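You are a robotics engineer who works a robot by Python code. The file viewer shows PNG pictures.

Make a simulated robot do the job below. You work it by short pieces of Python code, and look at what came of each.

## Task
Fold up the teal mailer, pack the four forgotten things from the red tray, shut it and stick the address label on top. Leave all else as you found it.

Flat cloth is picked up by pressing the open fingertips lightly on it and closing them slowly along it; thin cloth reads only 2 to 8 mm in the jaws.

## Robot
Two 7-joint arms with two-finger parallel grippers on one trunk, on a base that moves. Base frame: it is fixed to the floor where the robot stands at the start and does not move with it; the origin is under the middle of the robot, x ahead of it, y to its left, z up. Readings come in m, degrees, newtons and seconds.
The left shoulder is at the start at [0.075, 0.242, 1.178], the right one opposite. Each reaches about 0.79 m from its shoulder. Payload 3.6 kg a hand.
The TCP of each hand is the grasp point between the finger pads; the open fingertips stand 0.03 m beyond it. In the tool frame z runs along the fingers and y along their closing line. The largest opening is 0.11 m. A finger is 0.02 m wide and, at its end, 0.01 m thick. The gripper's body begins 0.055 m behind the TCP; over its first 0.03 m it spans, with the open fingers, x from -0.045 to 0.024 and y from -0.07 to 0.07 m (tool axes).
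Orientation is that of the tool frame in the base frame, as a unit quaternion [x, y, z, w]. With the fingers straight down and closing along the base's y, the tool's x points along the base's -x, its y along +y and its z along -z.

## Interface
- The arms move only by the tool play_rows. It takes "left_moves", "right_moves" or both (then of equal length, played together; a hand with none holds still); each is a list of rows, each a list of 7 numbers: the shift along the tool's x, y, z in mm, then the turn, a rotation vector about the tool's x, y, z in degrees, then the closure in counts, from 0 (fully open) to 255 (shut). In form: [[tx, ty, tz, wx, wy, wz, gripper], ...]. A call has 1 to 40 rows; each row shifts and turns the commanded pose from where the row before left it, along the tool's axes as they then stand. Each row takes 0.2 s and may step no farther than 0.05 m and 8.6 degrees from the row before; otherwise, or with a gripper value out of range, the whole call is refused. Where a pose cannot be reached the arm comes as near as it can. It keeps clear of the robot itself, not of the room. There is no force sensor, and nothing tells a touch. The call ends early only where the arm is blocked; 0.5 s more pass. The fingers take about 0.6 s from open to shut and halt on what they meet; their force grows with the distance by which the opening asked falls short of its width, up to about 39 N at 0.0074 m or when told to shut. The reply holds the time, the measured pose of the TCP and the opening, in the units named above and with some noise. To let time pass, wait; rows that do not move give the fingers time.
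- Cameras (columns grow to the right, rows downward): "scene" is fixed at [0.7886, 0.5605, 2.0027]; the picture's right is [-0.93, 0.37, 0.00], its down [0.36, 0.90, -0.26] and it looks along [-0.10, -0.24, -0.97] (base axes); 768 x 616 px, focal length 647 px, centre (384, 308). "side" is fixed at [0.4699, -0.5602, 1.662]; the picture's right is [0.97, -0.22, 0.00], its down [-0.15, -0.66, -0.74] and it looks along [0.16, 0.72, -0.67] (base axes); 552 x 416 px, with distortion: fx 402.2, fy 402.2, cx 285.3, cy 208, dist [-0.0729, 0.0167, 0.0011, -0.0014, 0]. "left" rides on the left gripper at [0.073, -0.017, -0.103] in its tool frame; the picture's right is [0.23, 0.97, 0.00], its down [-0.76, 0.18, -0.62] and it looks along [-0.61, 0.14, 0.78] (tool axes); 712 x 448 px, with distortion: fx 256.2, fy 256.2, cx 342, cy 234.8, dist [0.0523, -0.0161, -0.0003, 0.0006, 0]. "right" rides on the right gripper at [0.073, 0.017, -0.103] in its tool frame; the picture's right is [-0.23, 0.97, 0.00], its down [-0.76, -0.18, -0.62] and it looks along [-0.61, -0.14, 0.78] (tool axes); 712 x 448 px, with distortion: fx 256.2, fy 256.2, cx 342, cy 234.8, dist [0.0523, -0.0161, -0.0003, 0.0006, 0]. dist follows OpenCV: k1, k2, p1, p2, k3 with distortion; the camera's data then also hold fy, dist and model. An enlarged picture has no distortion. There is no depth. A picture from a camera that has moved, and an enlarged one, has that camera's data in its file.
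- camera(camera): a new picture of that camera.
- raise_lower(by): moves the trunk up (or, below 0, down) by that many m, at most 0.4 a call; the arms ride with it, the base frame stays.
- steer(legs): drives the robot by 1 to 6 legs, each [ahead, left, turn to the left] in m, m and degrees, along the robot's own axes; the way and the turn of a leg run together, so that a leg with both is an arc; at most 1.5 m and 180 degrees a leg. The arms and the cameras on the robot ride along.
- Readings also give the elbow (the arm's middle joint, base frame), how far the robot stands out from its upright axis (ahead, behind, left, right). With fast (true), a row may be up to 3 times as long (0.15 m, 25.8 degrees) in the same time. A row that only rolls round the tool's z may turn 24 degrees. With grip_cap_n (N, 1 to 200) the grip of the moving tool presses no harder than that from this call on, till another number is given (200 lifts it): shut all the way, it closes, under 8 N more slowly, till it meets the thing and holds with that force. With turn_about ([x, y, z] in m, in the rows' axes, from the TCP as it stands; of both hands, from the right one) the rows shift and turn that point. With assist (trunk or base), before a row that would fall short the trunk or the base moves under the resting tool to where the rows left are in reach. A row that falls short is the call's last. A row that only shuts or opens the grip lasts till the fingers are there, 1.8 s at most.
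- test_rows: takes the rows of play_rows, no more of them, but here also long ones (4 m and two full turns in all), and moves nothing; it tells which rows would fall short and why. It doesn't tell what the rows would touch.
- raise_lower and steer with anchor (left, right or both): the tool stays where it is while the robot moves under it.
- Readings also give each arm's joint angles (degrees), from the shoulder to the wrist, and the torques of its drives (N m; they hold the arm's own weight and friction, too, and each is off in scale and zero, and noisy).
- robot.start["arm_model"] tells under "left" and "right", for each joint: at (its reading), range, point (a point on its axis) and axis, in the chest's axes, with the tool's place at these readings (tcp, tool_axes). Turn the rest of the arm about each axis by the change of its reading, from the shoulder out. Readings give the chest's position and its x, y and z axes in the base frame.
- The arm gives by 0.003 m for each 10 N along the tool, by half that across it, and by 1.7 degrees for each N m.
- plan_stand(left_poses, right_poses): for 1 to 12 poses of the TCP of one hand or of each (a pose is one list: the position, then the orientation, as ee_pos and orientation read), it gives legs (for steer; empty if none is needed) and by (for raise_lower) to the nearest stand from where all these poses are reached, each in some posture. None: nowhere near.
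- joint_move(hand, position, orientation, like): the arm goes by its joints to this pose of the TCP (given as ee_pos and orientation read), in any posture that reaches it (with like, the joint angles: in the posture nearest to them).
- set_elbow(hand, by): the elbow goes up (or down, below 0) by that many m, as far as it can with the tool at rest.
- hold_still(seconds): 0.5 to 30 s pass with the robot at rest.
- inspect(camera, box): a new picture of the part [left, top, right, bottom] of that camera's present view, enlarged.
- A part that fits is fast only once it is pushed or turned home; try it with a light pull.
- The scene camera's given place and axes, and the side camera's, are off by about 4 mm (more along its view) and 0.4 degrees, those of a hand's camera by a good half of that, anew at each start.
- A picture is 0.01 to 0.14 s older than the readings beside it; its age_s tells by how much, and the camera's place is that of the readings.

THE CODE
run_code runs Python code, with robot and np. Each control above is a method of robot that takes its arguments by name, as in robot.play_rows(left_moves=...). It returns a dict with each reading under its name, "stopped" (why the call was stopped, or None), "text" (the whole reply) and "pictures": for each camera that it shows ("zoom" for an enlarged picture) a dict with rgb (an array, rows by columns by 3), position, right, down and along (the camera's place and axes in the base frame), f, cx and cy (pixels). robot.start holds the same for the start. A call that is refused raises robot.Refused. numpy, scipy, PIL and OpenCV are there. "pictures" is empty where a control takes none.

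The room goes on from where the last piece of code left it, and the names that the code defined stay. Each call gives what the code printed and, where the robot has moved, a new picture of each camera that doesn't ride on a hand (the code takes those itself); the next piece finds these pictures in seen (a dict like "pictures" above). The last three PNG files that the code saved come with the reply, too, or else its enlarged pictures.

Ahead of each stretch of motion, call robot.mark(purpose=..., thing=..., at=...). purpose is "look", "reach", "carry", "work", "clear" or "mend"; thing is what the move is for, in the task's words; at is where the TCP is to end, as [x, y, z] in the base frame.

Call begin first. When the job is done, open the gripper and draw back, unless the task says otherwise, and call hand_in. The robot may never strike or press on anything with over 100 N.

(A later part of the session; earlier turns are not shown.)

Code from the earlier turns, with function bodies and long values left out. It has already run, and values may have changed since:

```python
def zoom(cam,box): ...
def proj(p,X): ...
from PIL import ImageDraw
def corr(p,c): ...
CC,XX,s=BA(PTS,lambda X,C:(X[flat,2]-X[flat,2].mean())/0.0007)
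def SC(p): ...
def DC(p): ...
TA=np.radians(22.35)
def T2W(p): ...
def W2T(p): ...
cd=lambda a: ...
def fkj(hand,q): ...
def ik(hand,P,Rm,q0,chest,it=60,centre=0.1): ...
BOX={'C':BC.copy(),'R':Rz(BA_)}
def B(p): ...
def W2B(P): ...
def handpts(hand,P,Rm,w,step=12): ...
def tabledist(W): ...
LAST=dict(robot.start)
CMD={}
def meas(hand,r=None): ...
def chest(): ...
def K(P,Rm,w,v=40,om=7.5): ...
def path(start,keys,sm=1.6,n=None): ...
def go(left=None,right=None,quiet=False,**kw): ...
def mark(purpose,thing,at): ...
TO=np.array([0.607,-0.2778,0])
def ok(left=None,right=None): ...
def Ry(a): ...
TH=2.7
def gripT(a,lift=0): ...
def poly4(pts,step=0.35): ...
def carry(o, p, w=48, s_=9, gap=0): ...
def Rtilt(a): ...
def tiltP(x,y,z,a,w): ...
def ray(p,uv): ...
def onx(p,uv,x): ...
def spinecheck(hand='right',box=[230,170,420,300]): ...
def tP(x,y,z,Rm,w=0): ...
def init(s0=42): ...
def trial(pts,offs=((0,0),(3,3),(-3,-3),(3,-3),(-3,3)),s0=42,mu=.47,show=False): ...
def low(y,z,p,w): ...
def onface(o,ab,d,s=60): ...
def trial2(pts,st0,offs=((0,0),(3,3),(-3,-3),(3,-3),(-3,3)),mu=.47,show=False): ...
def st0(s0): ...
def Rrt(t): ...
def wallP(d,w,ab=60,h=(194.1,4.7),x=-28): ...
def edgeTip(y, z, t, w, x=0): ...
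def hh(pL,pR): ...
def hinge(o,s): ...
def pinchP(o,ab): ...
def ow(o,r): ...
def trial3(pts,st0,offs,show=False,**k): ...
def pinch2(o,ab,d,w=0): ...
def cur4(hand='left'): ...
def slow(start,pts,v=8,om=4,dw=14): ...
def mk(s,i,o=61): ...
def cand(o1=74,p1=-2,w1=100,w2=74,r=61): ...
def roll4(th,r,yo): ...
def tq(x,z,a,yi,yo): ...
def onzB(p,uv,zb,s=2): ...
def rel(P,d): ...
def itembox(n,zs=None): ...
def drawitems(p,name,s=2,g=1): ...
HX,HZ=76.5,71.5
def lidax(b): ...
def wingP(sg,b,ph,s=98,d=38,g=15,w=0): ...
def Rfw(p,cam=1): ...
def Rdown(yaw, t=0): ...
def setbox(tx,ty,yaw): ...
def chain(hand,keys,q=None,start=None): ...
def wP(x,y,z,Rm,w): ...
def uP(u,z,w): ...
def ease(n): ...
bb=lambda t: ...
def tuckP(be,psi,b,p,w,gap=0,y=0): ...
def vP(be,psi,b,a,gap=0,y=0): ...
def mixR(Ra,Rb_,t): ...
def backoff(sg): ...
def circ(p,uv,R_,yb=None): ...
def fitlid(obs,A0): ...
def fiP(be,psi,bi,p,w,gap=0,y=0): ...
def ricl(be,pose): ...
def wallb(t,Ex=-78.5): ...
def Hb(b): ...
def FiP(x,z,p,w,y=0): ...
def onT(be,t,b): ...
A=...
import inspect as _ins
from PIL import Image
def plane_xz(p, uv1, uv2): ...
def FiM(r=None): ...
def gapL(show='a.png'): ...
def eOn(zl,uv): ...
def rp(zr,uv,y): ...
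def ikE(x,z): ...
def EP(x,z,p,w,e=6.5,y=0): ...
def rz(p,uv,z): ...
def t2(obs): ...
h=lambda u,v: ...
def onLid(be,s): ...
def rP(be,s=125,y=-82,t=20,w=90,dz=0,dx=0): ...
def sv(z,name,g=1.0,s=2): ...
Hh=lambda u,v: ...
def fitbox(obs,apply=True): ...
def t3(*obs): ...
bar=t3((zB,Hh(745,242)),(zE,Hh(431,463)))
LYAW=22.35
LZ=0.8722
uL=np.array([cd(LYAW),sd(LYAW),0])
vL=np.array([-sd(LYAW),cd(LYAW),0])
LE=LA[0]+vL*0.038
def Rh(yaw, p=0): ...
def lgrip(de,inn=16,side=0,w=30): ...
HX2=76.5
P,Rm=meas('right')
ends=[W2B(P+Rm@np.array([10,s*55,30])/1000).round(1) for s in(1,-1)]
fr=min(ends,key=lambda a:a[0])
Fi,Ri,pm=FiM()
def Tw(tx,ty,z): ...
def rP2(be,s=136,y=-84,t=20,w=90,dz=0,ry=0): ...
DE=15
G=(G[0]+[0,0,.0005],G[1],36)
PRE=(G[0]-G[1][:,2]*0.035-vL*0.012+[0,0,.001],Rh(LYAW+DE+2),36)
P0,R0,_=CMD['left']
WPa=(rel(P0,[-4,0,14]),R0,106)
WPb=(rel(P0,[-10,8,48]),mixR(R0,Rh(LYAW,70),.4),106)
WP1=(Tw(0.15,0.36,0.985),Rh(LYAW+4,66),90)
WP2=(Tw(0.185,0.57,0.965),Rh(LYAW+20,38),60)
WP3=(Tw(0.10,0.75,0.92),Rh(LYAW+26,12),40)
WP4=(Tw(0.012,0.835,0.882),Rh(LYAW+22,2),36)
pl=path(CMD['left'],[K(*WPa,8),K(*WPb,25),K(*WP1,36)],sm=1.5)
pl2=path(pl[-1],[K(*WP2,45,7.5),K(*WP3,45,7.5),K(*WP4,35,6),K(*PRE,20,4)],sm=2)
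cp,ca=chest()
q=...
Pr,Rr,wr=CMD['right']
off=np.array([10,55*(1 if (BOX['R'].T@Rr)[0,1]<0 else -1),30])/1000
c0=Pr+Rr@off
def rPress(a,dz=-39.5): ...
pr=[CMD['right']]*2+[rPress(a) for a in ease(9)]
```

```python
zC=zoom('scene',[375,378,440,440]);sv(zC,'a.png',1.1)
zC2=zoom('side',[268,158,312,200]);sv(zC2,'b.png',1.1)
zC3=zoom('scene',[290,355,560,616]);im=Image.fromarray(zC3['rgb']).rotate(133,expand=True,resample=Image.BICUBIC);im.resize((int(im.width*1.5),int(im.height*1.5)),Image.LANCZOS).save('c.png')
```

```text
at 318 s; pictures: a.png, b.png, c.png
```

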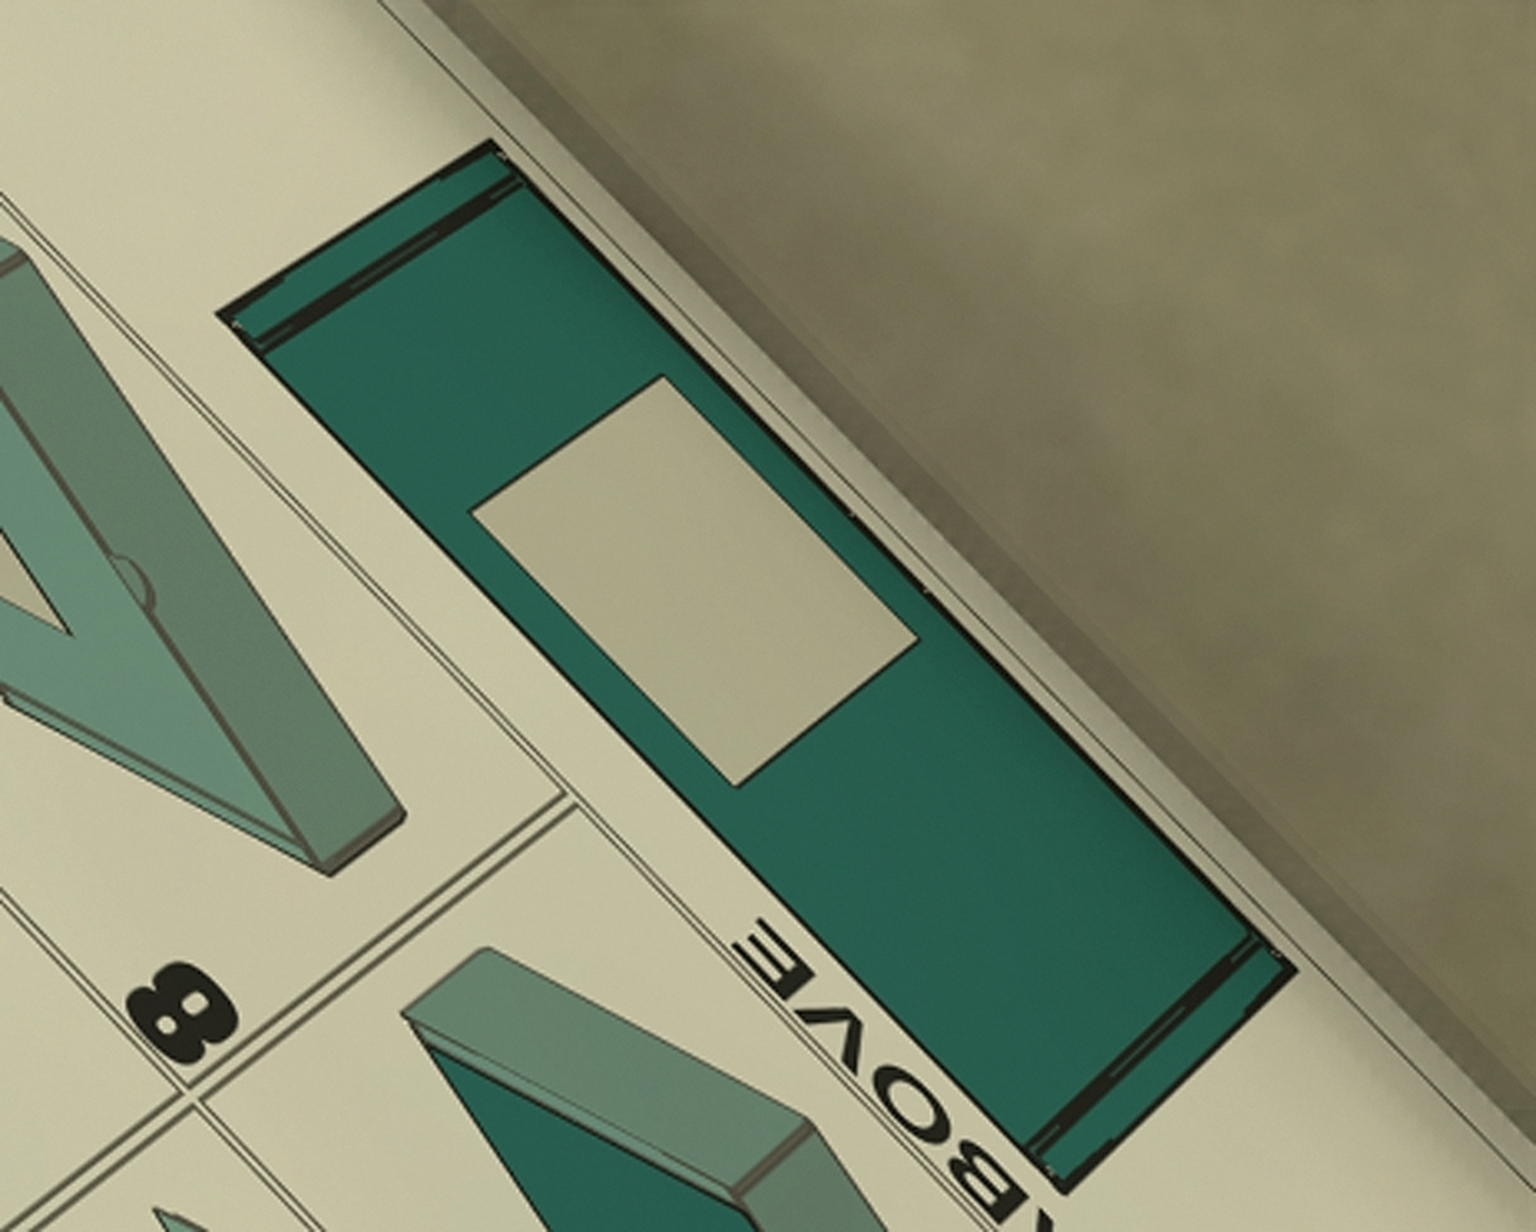

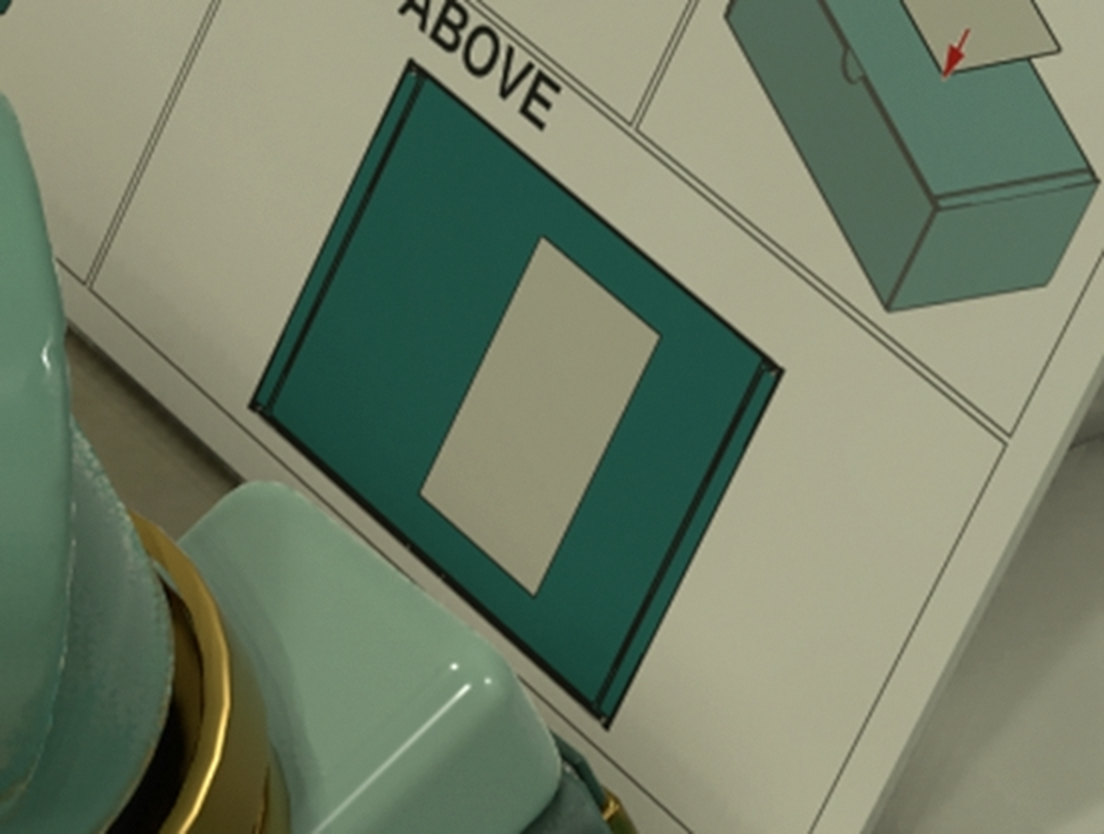

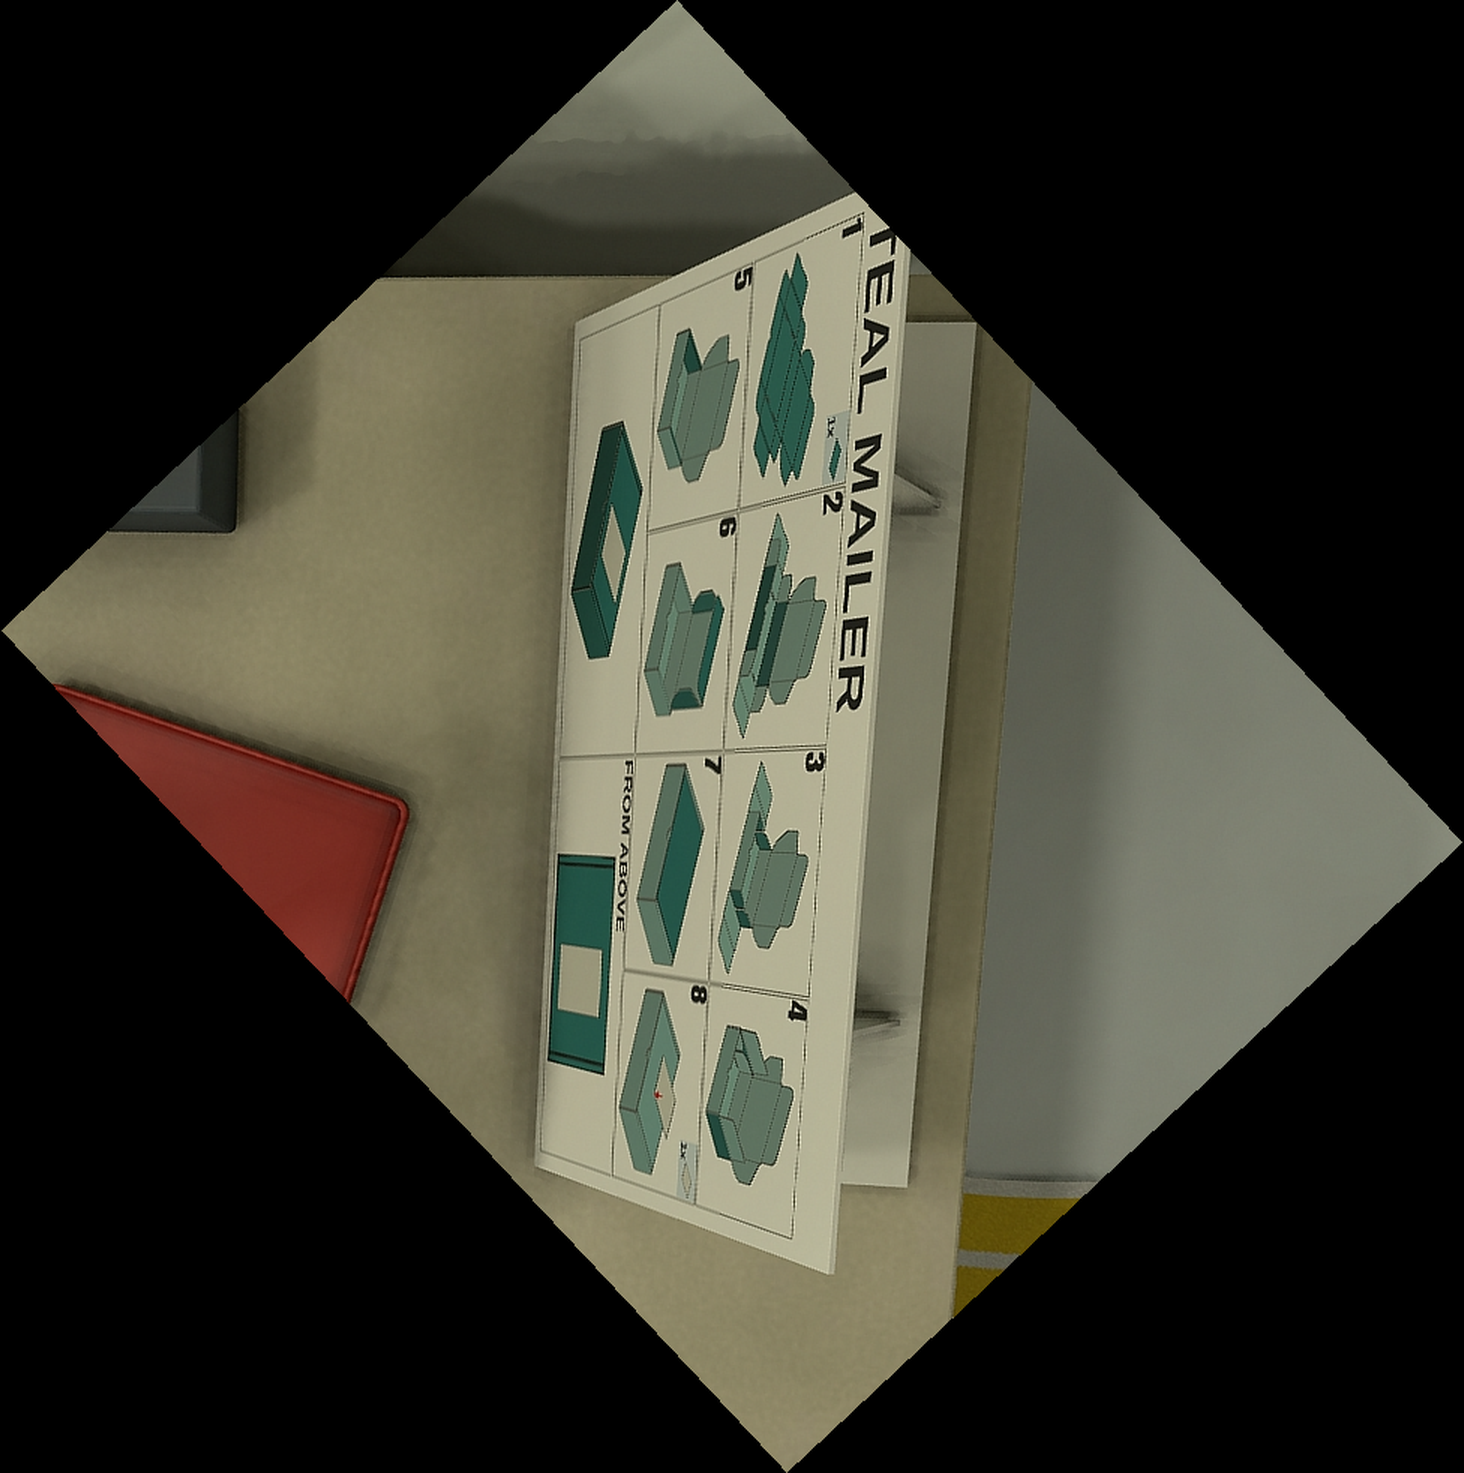

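```python
import cv2
Hm=cv2.getPerspectiveTransform(np.float32([(491,139),(215,314),(1066,1195),(1299,970)]),np.float32([(-79,-122),(79,-122),(79,122),(-79,122)]))
print(cv2.perspectiveTransform(np.float32([[(664,375),(469,512),(735,788),(920,639)]]),Hm).round(1))
LY=-18
# right hand: waits over the lid's back right, fingers nearly shut
Pr,Rr,wr=CMD['right']
RW=tP(30,-62,128,Rrt(12),0)
pr=path(CMD['right'],[K(rel(Pr,[0,-2,14]),Rr,90,10),K(*tP(8,-78,112,Rrt(16),60),18),K(*RW,18)],sm=1.5)
pl2=path(CMD['left'],[K(*WP2,45,7.5),K(*WP3,45,7.5),K(*WP4,35,6),K(*PRE,20,4)],sm=2)
if ok(left=pl2,right=pr):
    mark('reach','address label',PRE[0]);r=go(left=pl2,right=pr)
    print('elbow',W2T(np.array(LAST['left_elbow'])))
    zD=DC(zoom('side',[240,235,360,350]));sv(zD,'a.png',1.4)
    zE=DC(zoom('side',[110,130,215,210]));sv(zE,'b.png',1.2)
    pL=corr(robot.camera(camera='left')['pictures']['left'],CC['L']);sv(pL,'c.png',1.2)
```

```text
[[[-58.1 -59.1]
  [ 57.8 -59.3]
  [ 58.1  17.8]
  [-57.9  17.9]]]
left 18 rows: every row is in reach | own (array([ 30.,  91., -98., 100., -38., -96., 106.]), array([ 0. ,  0. , 14.5, 13.4]))
right 7 rows: every row is in reach | own (array([ 96.,  20., -91.,  73., 122., -92.,  -8.]), array([ 0. ,  0. , 36.7,  6.6]))
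t 322.1 rows 18
left B [-244.2  593.7   73.3] err mm [-0.4  0.3  2.6] deg [-0.1  0.3 -0.1] w 35.3 q [68, 93, -133, 101, -40, -93, 104]
right B [ 31.2 -67.6 157. ] err mm [ 1.2  0.7 -0.3] deg [ 0.1  0.1 -0. ] w 0.0 q [110, 17, -116, 73, 136, -74, -19]
elbow [-0.2568  0.8457  1.1567]
at 322 s; pictures: scene, side, a.png, b.png, c.png
```

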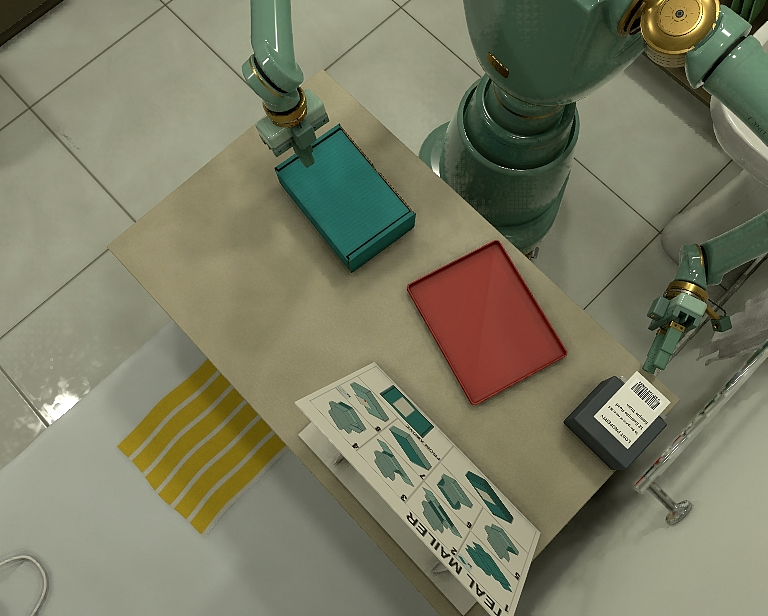

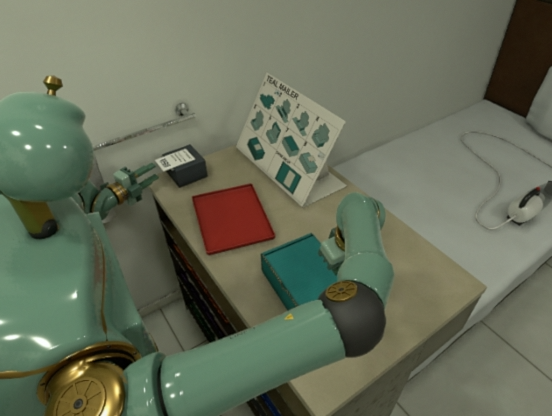

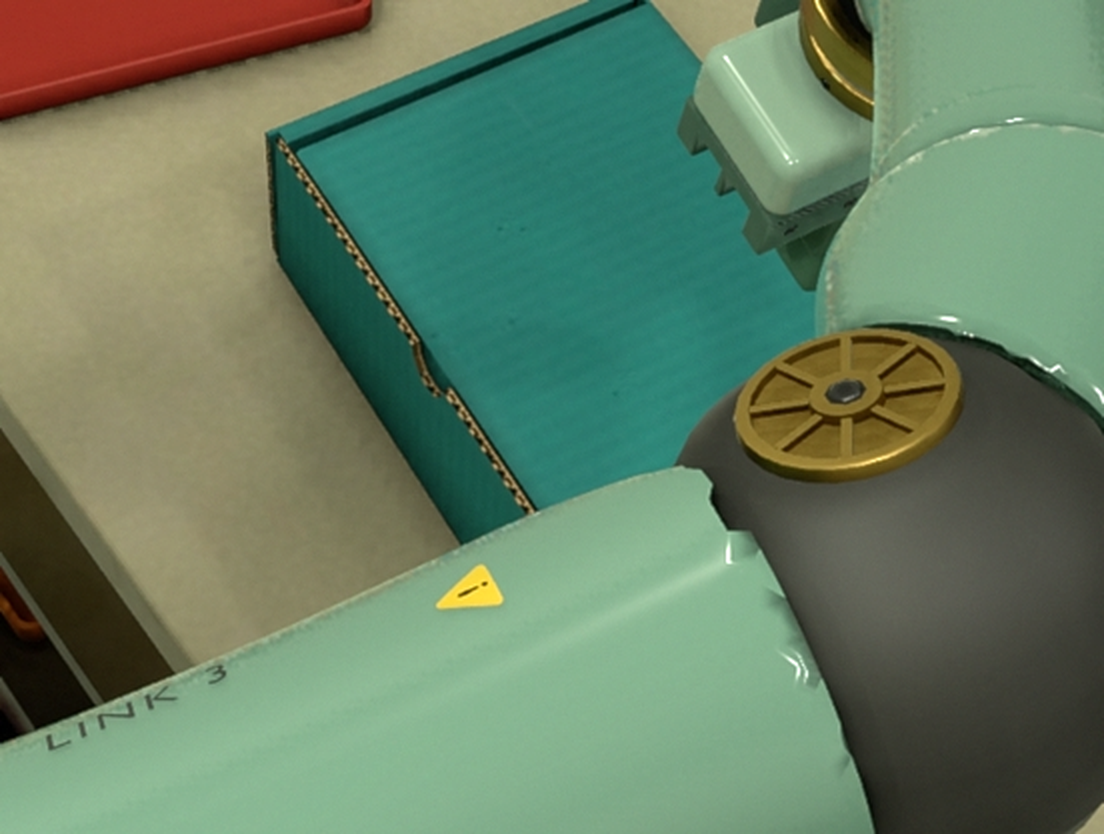

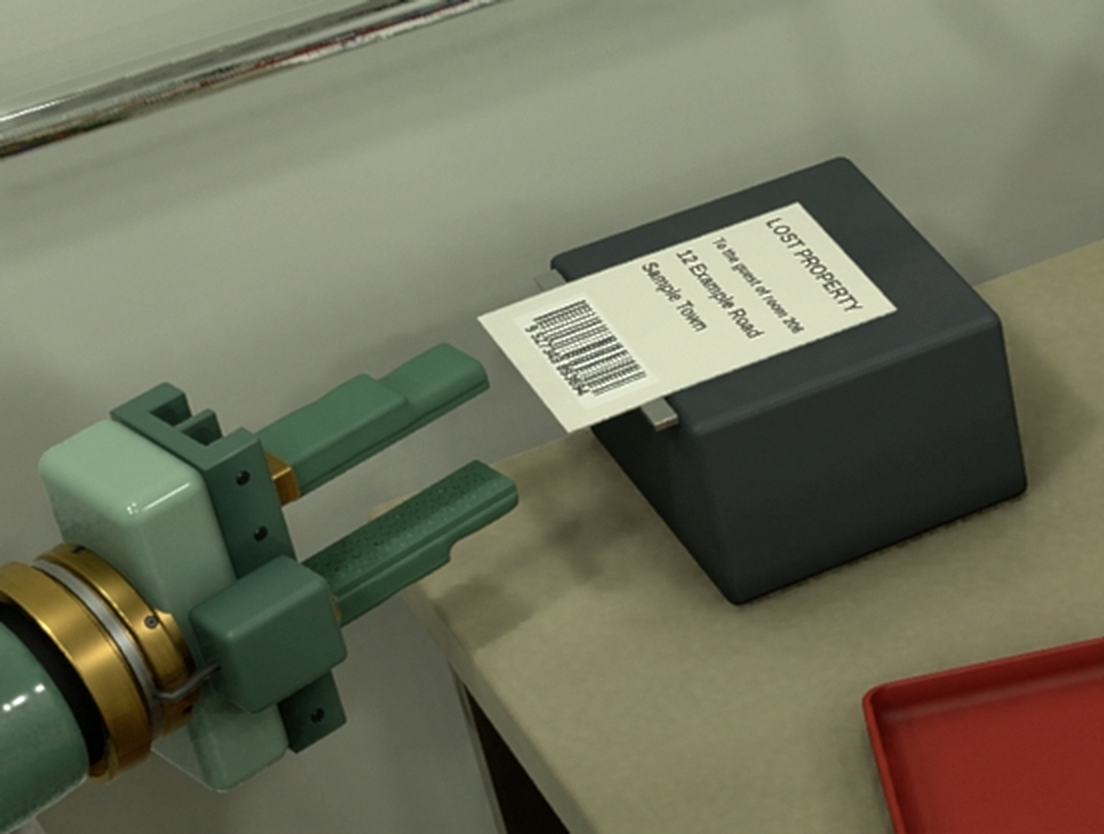

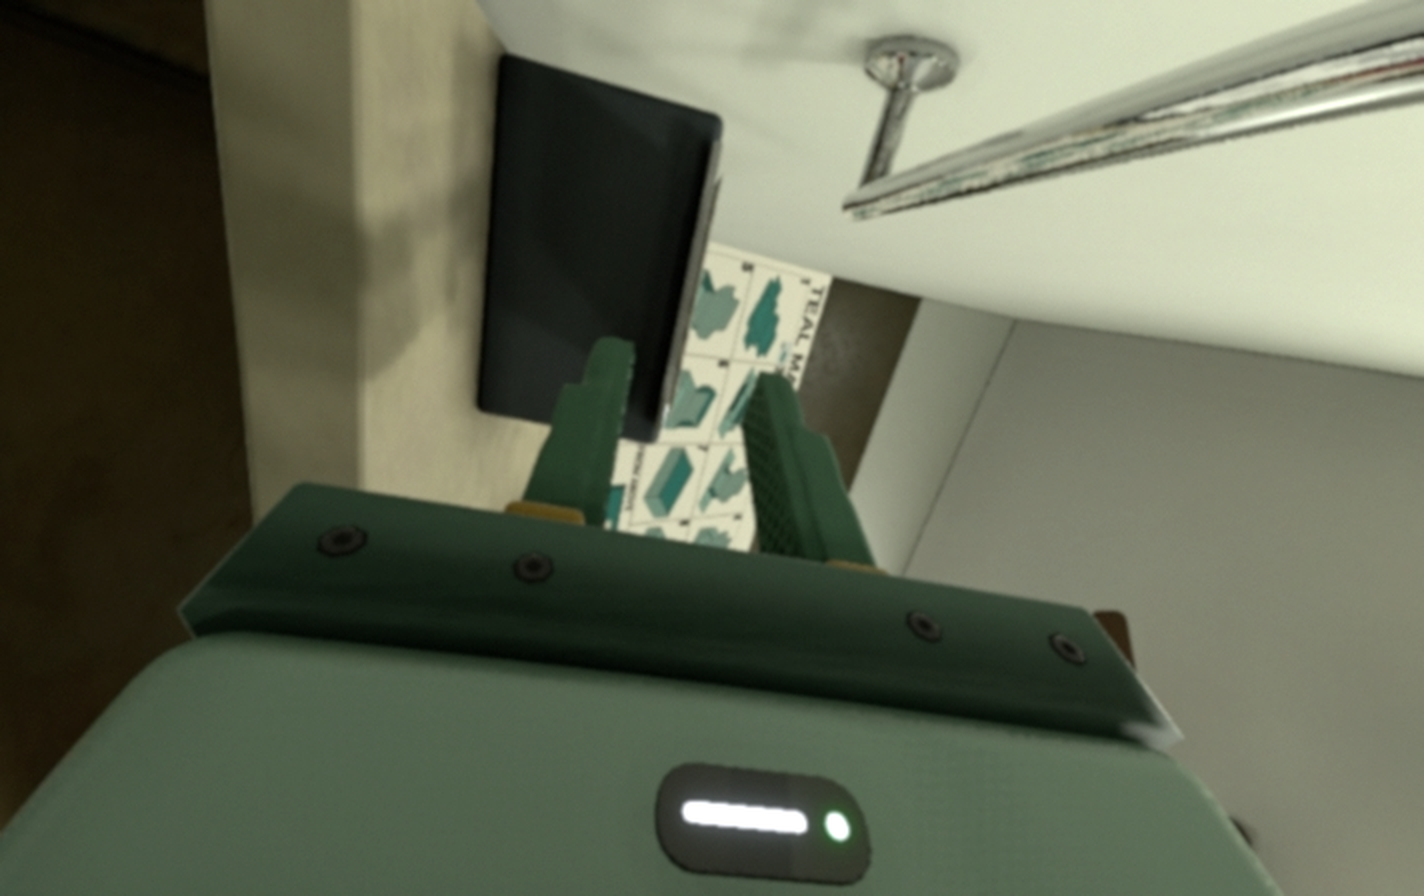

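```python
zL=corr(zoom('left',[280,50,420,230]),CC['L'])
zB=SC(zoom('scene',[600,330,690,420]))
P,Rm=meas('left');w=LAST['left_gripper_width']*1000
def dots(p,Xs,name,g=1.0,s=2):
    im=Image.fromarray(np.clip(p['rgb'].astype(float)*g,0,255).astype('uint8'));im=im.resize((im.width*s,im.height*s),Image.LANCZOS);d=ImageDraw.Draw(im)
    for X in Xs:
        u,v=(proj(p,X)[0]+.5)*s-.5;d.ellipse([u-3,v-3,u+3,v+3],outline=(255,0,0))
    im.save(name)
Xs=[P+Rm@np.array([x,y,30])/1000 for x in(-10,10) for y in(-w/2,w/2)]+[LE+vL*s*.038+uL*l for s in(-1,1) for l in(0,.115)]+[bar[0]]
dots(zL,Xs,'a.png',1.6);dots(zB,Xs,'b.png');dots(zE,Xs,'c.png')
print(P,LZ)
```

```text
[0.2701 0.5379 0.8763] 0.8722
at 322 s; pictures: a.png, b.png, c.png
```

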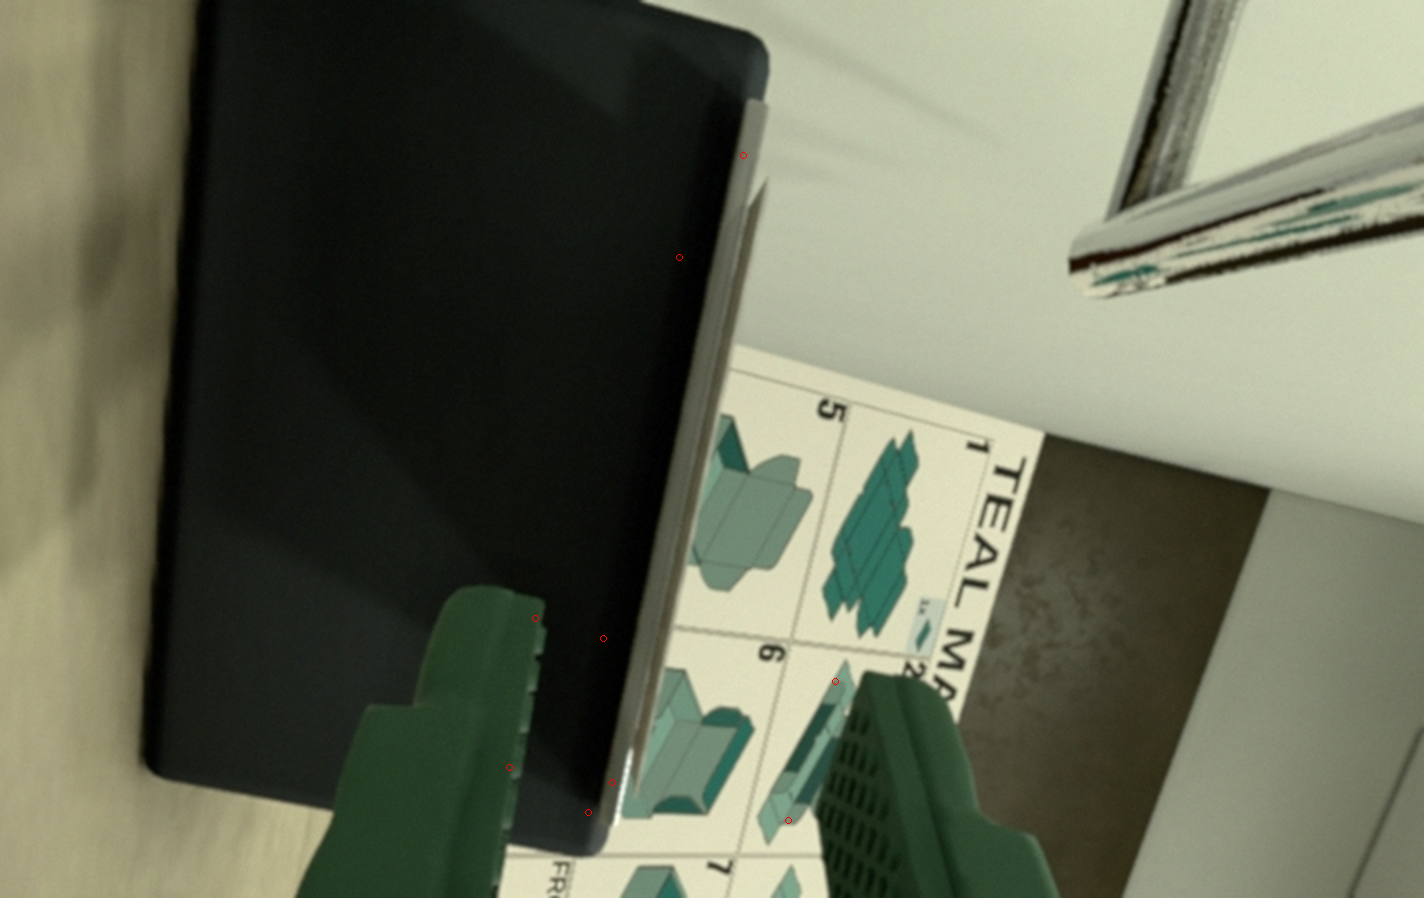

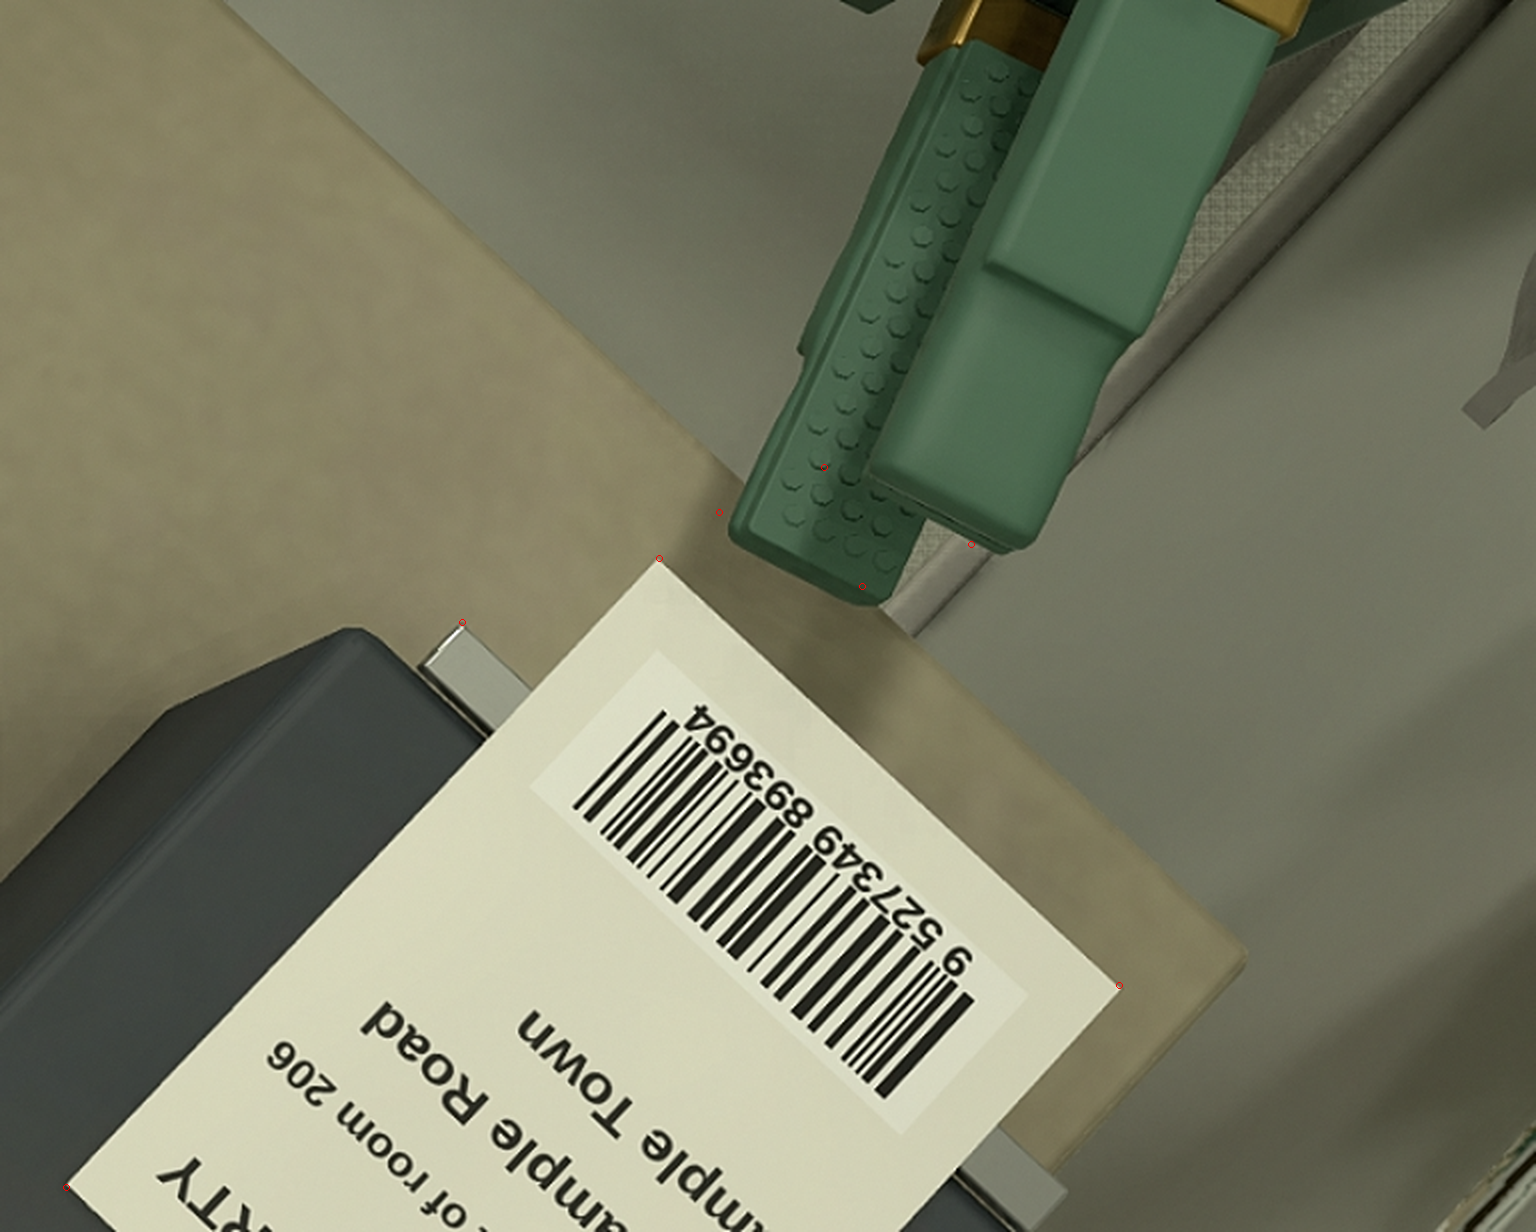

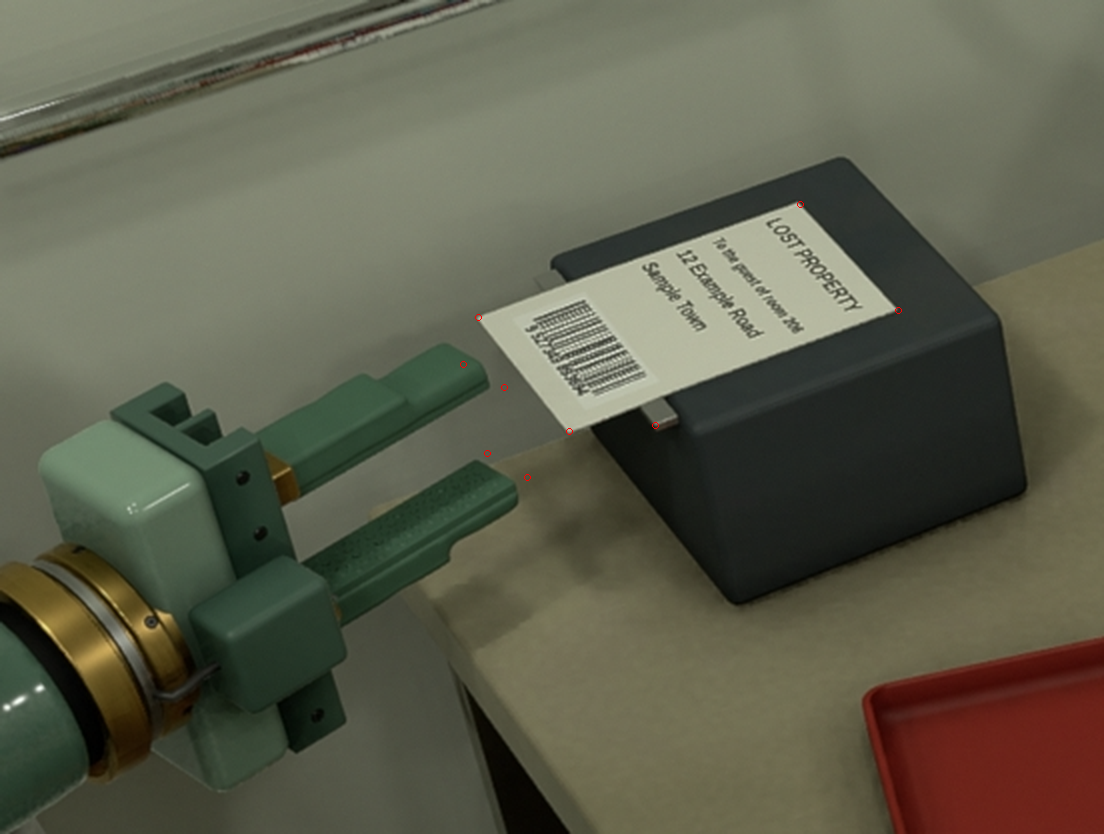

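```python
G=lgrip(DE,inn=18.5,side=-6,w=22);G=(G[0]+[0,0,-.0003],G[1],22)
ps=path(CMD['left'],[K(G[0]-G[1][:,2]*0.012,G[1],30,14),K(*G,7)],sm=1.2)
ps+=[(G[0],G[1],8),(G[0],G[1],0),(G[0],G[1],0)]
if ok(left=ps):
    mark('reach','address label',G[0]);r=go(left=ps)
    zL=corr(zoom('left',[270,50,430,260]),CC['L']);sv(zL,'a.png',1.6)
    zB=SC(zoom('scene',[570,330,690,470]));sv(zB,'b.png')
    zE=DC(zoom('side',[120,130,215,200]));sv(zE,'c.png',1.2)
```

```text
left 9 rows: every row is in reach | own (array([ 32.,  89., -94.,  92., -44., -86., 106.]), array([ 0. ,  0. , 22.2,  9.1]))
t 324.5 rows 9
left B [-210.3  617.1   71.7] err mm [-0.5 -0.1  2.8] deg [ 0.3 -0.  -0.1] w 0.3 q [69, 90, -130, 93, -44, -87, 106]
right B [ 31.2 -67.8 156.9] err mm [ 1.2  0.4 -0.4] deg [ 0.1  0.1 -0. ] w 0.0 q [110, 17, -116, 73, 136, -74, -19]
at 325 s; pictures: scene, side, a.png, b.png, c.png
```

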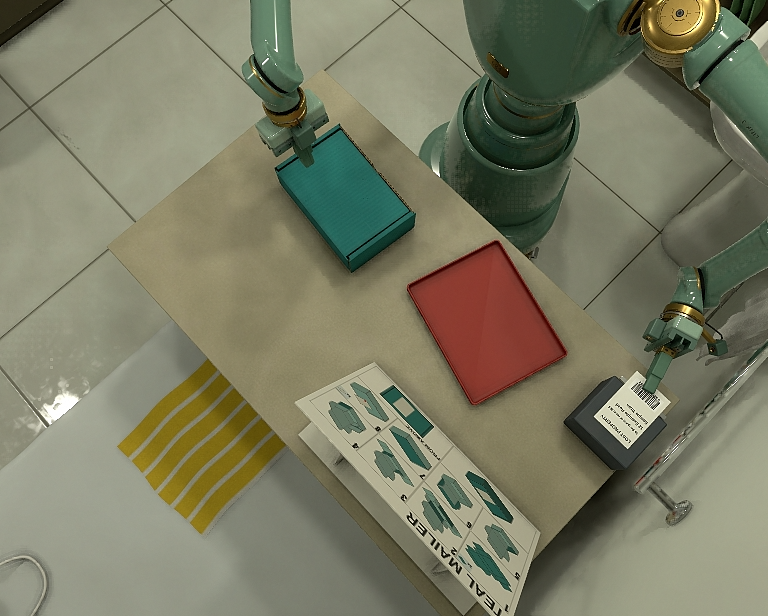

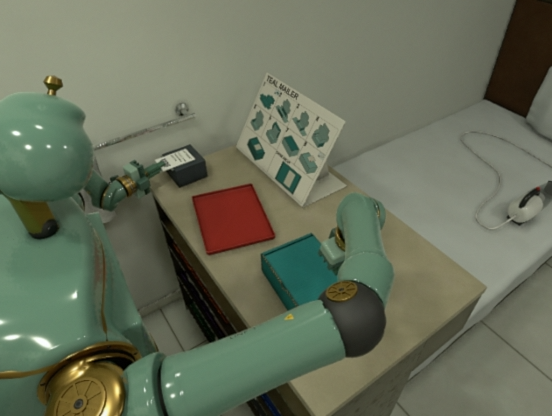

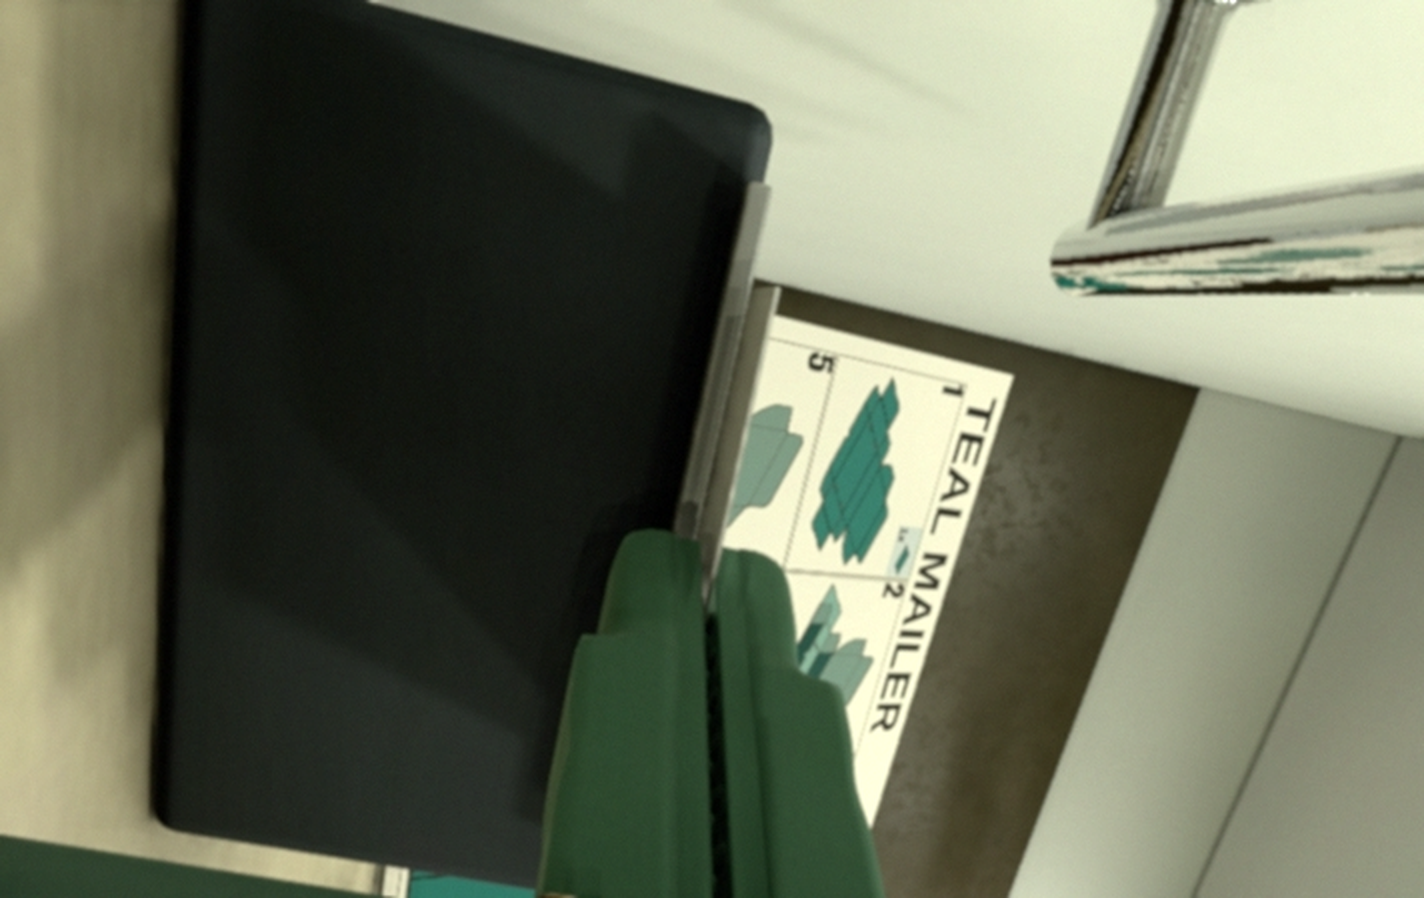

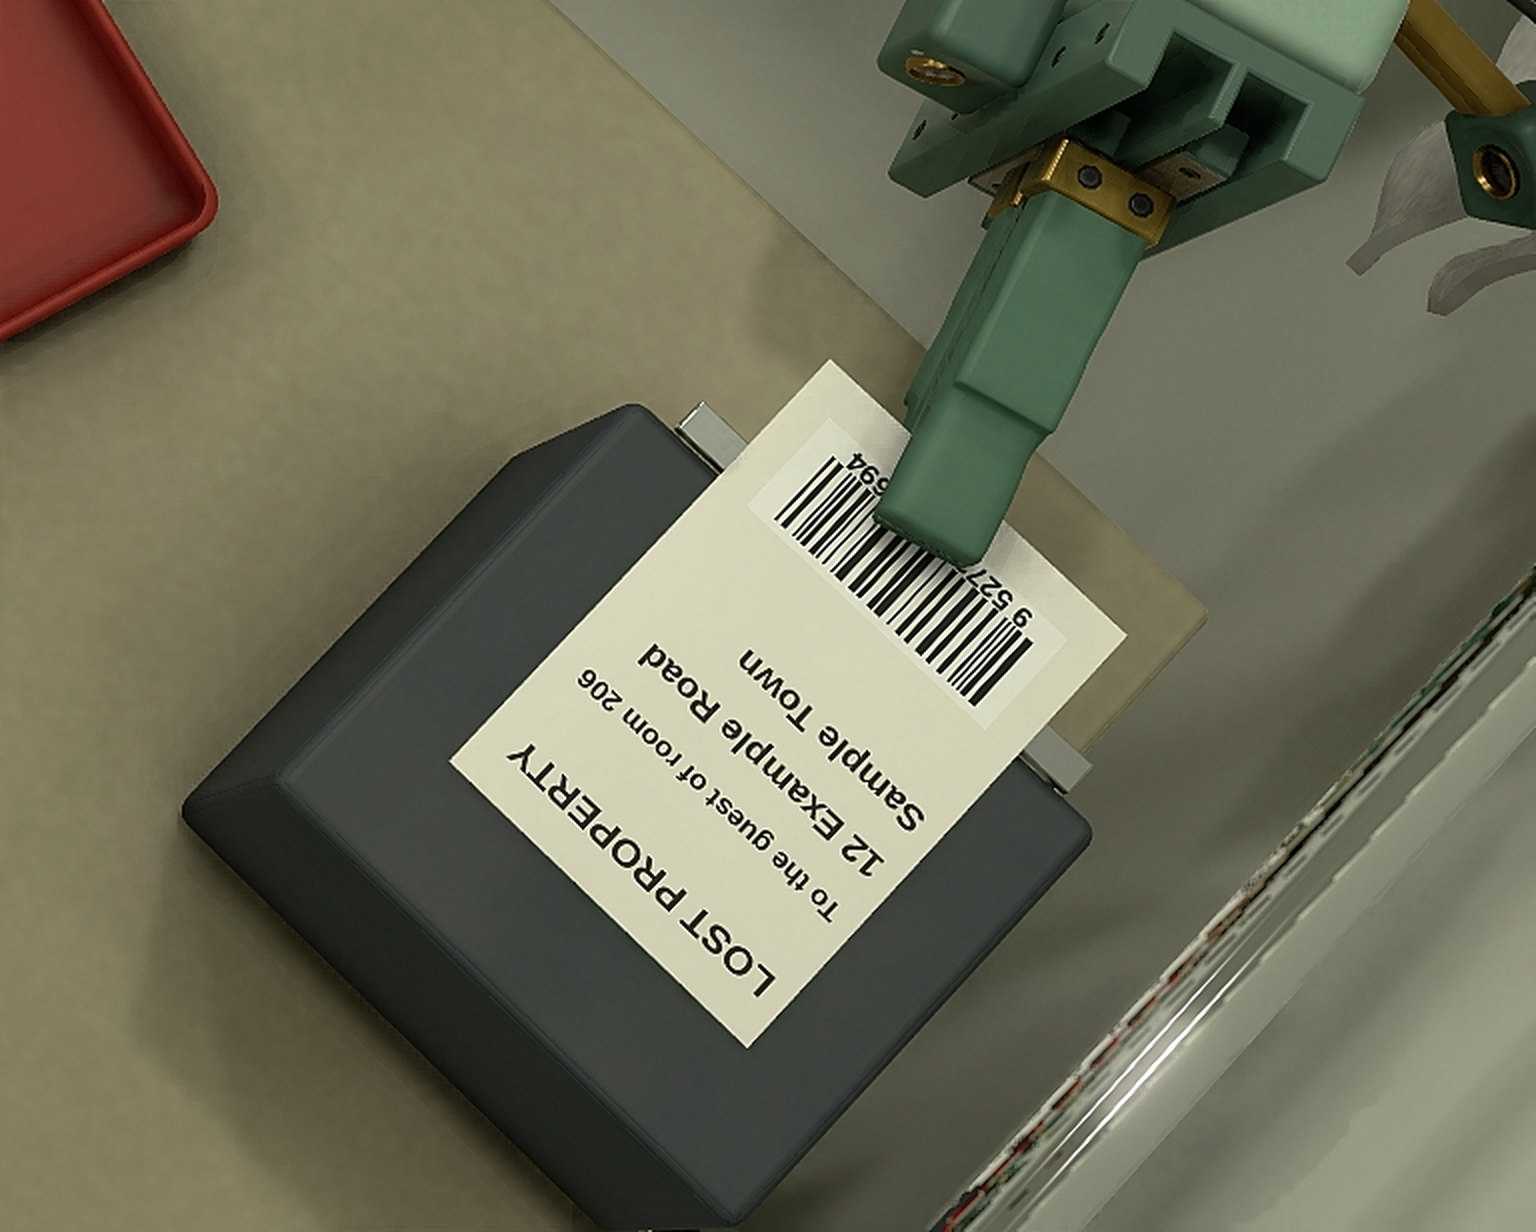

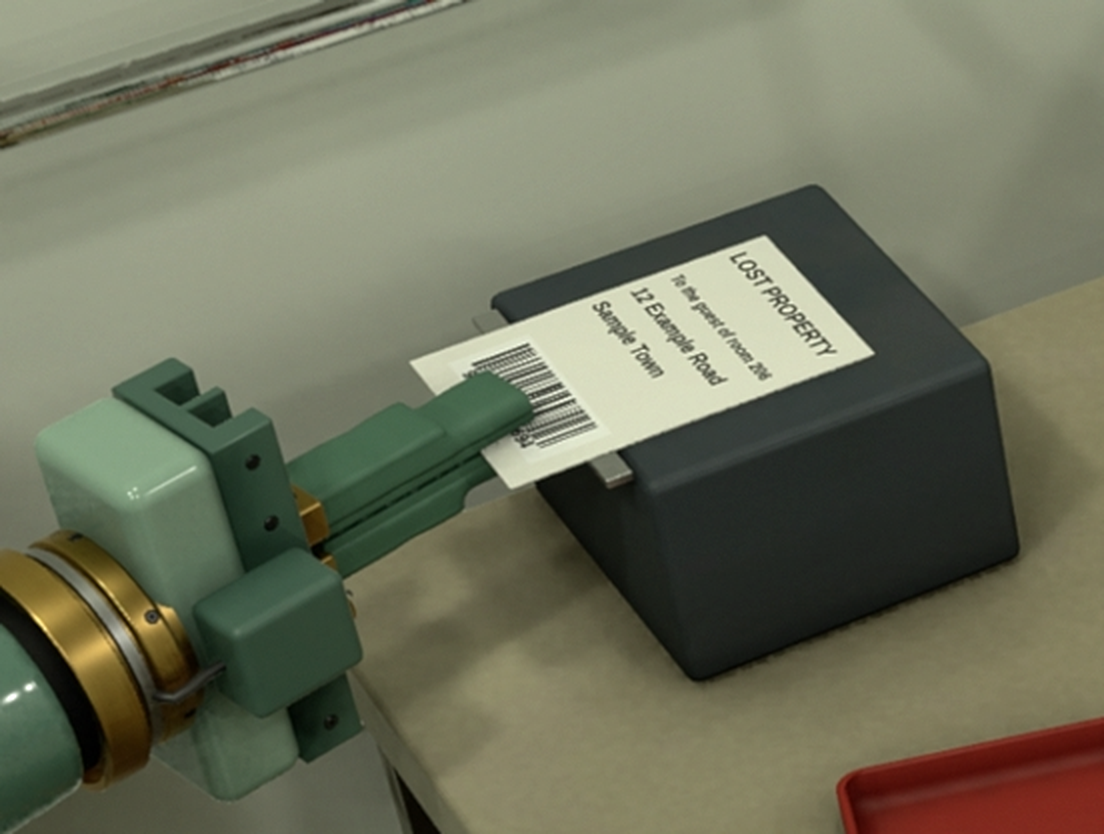

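```python
P,Rm=meas('left')
LOFF=[Rm.T@(LE+vL*s*.038+uL*l-P) for s,l in((-1,0),(1,0),(1,.115),(-1,.115))];print(np.round(np.array(LOFF)*1000,1))
UP=(G[0]+[0,0,.040]-uL*0.006,G[1],0)
ps=path(CMD['left'],[K(G[0]+[0,0,.010]-uL*0.001,G[1],0,4),K(*UP,9)],sm=1.2)
if ok(left=ps):
    mark('carry','address label',UP[0]);r=go(left=ps)
    zL=corr(zoom('left',[220,50,430,260]),CC['L']);sv(zL,'a.png',1.6)
    zB=SC(zoom('scene',[570,330,690,470]));sv(zB,'b.png')
    zE=DC(zoom('side',[120,120,215,200]));sv(zE,'c.png',1.2)
```

```text
[[-26.3  -2.4   4.4]
 [ 47.2  -2.8  23.9]
 [ 17.6  -2.9 135.1]
 [-55.9  -2.5 115.5]]
left 8 rows: every row is in reach | own (array([ 37.,  96., -97., 100., -45., -84., 103.]), array([ 0. ,  0. , 24.8,  8.5]))
t 326.4 rows 8
left B [-217.9  615.8  111.6] err mm [-2.1 -0.8  2.7] deg [0.3 0.1 0.1] w 0.3 q [61, 98, -117, 101, -49, -80, 100]
right B [ 31.1 -67.6 157. ] err mm [ 1.1  0.7 -0.3] deg [ 0.1 -0.1 -0. ] w 0.0 q [110, 16, -116, 73, 136, -74, -19]
at 326 s; pictures: scene, side, a.png, b.png, c.png
```

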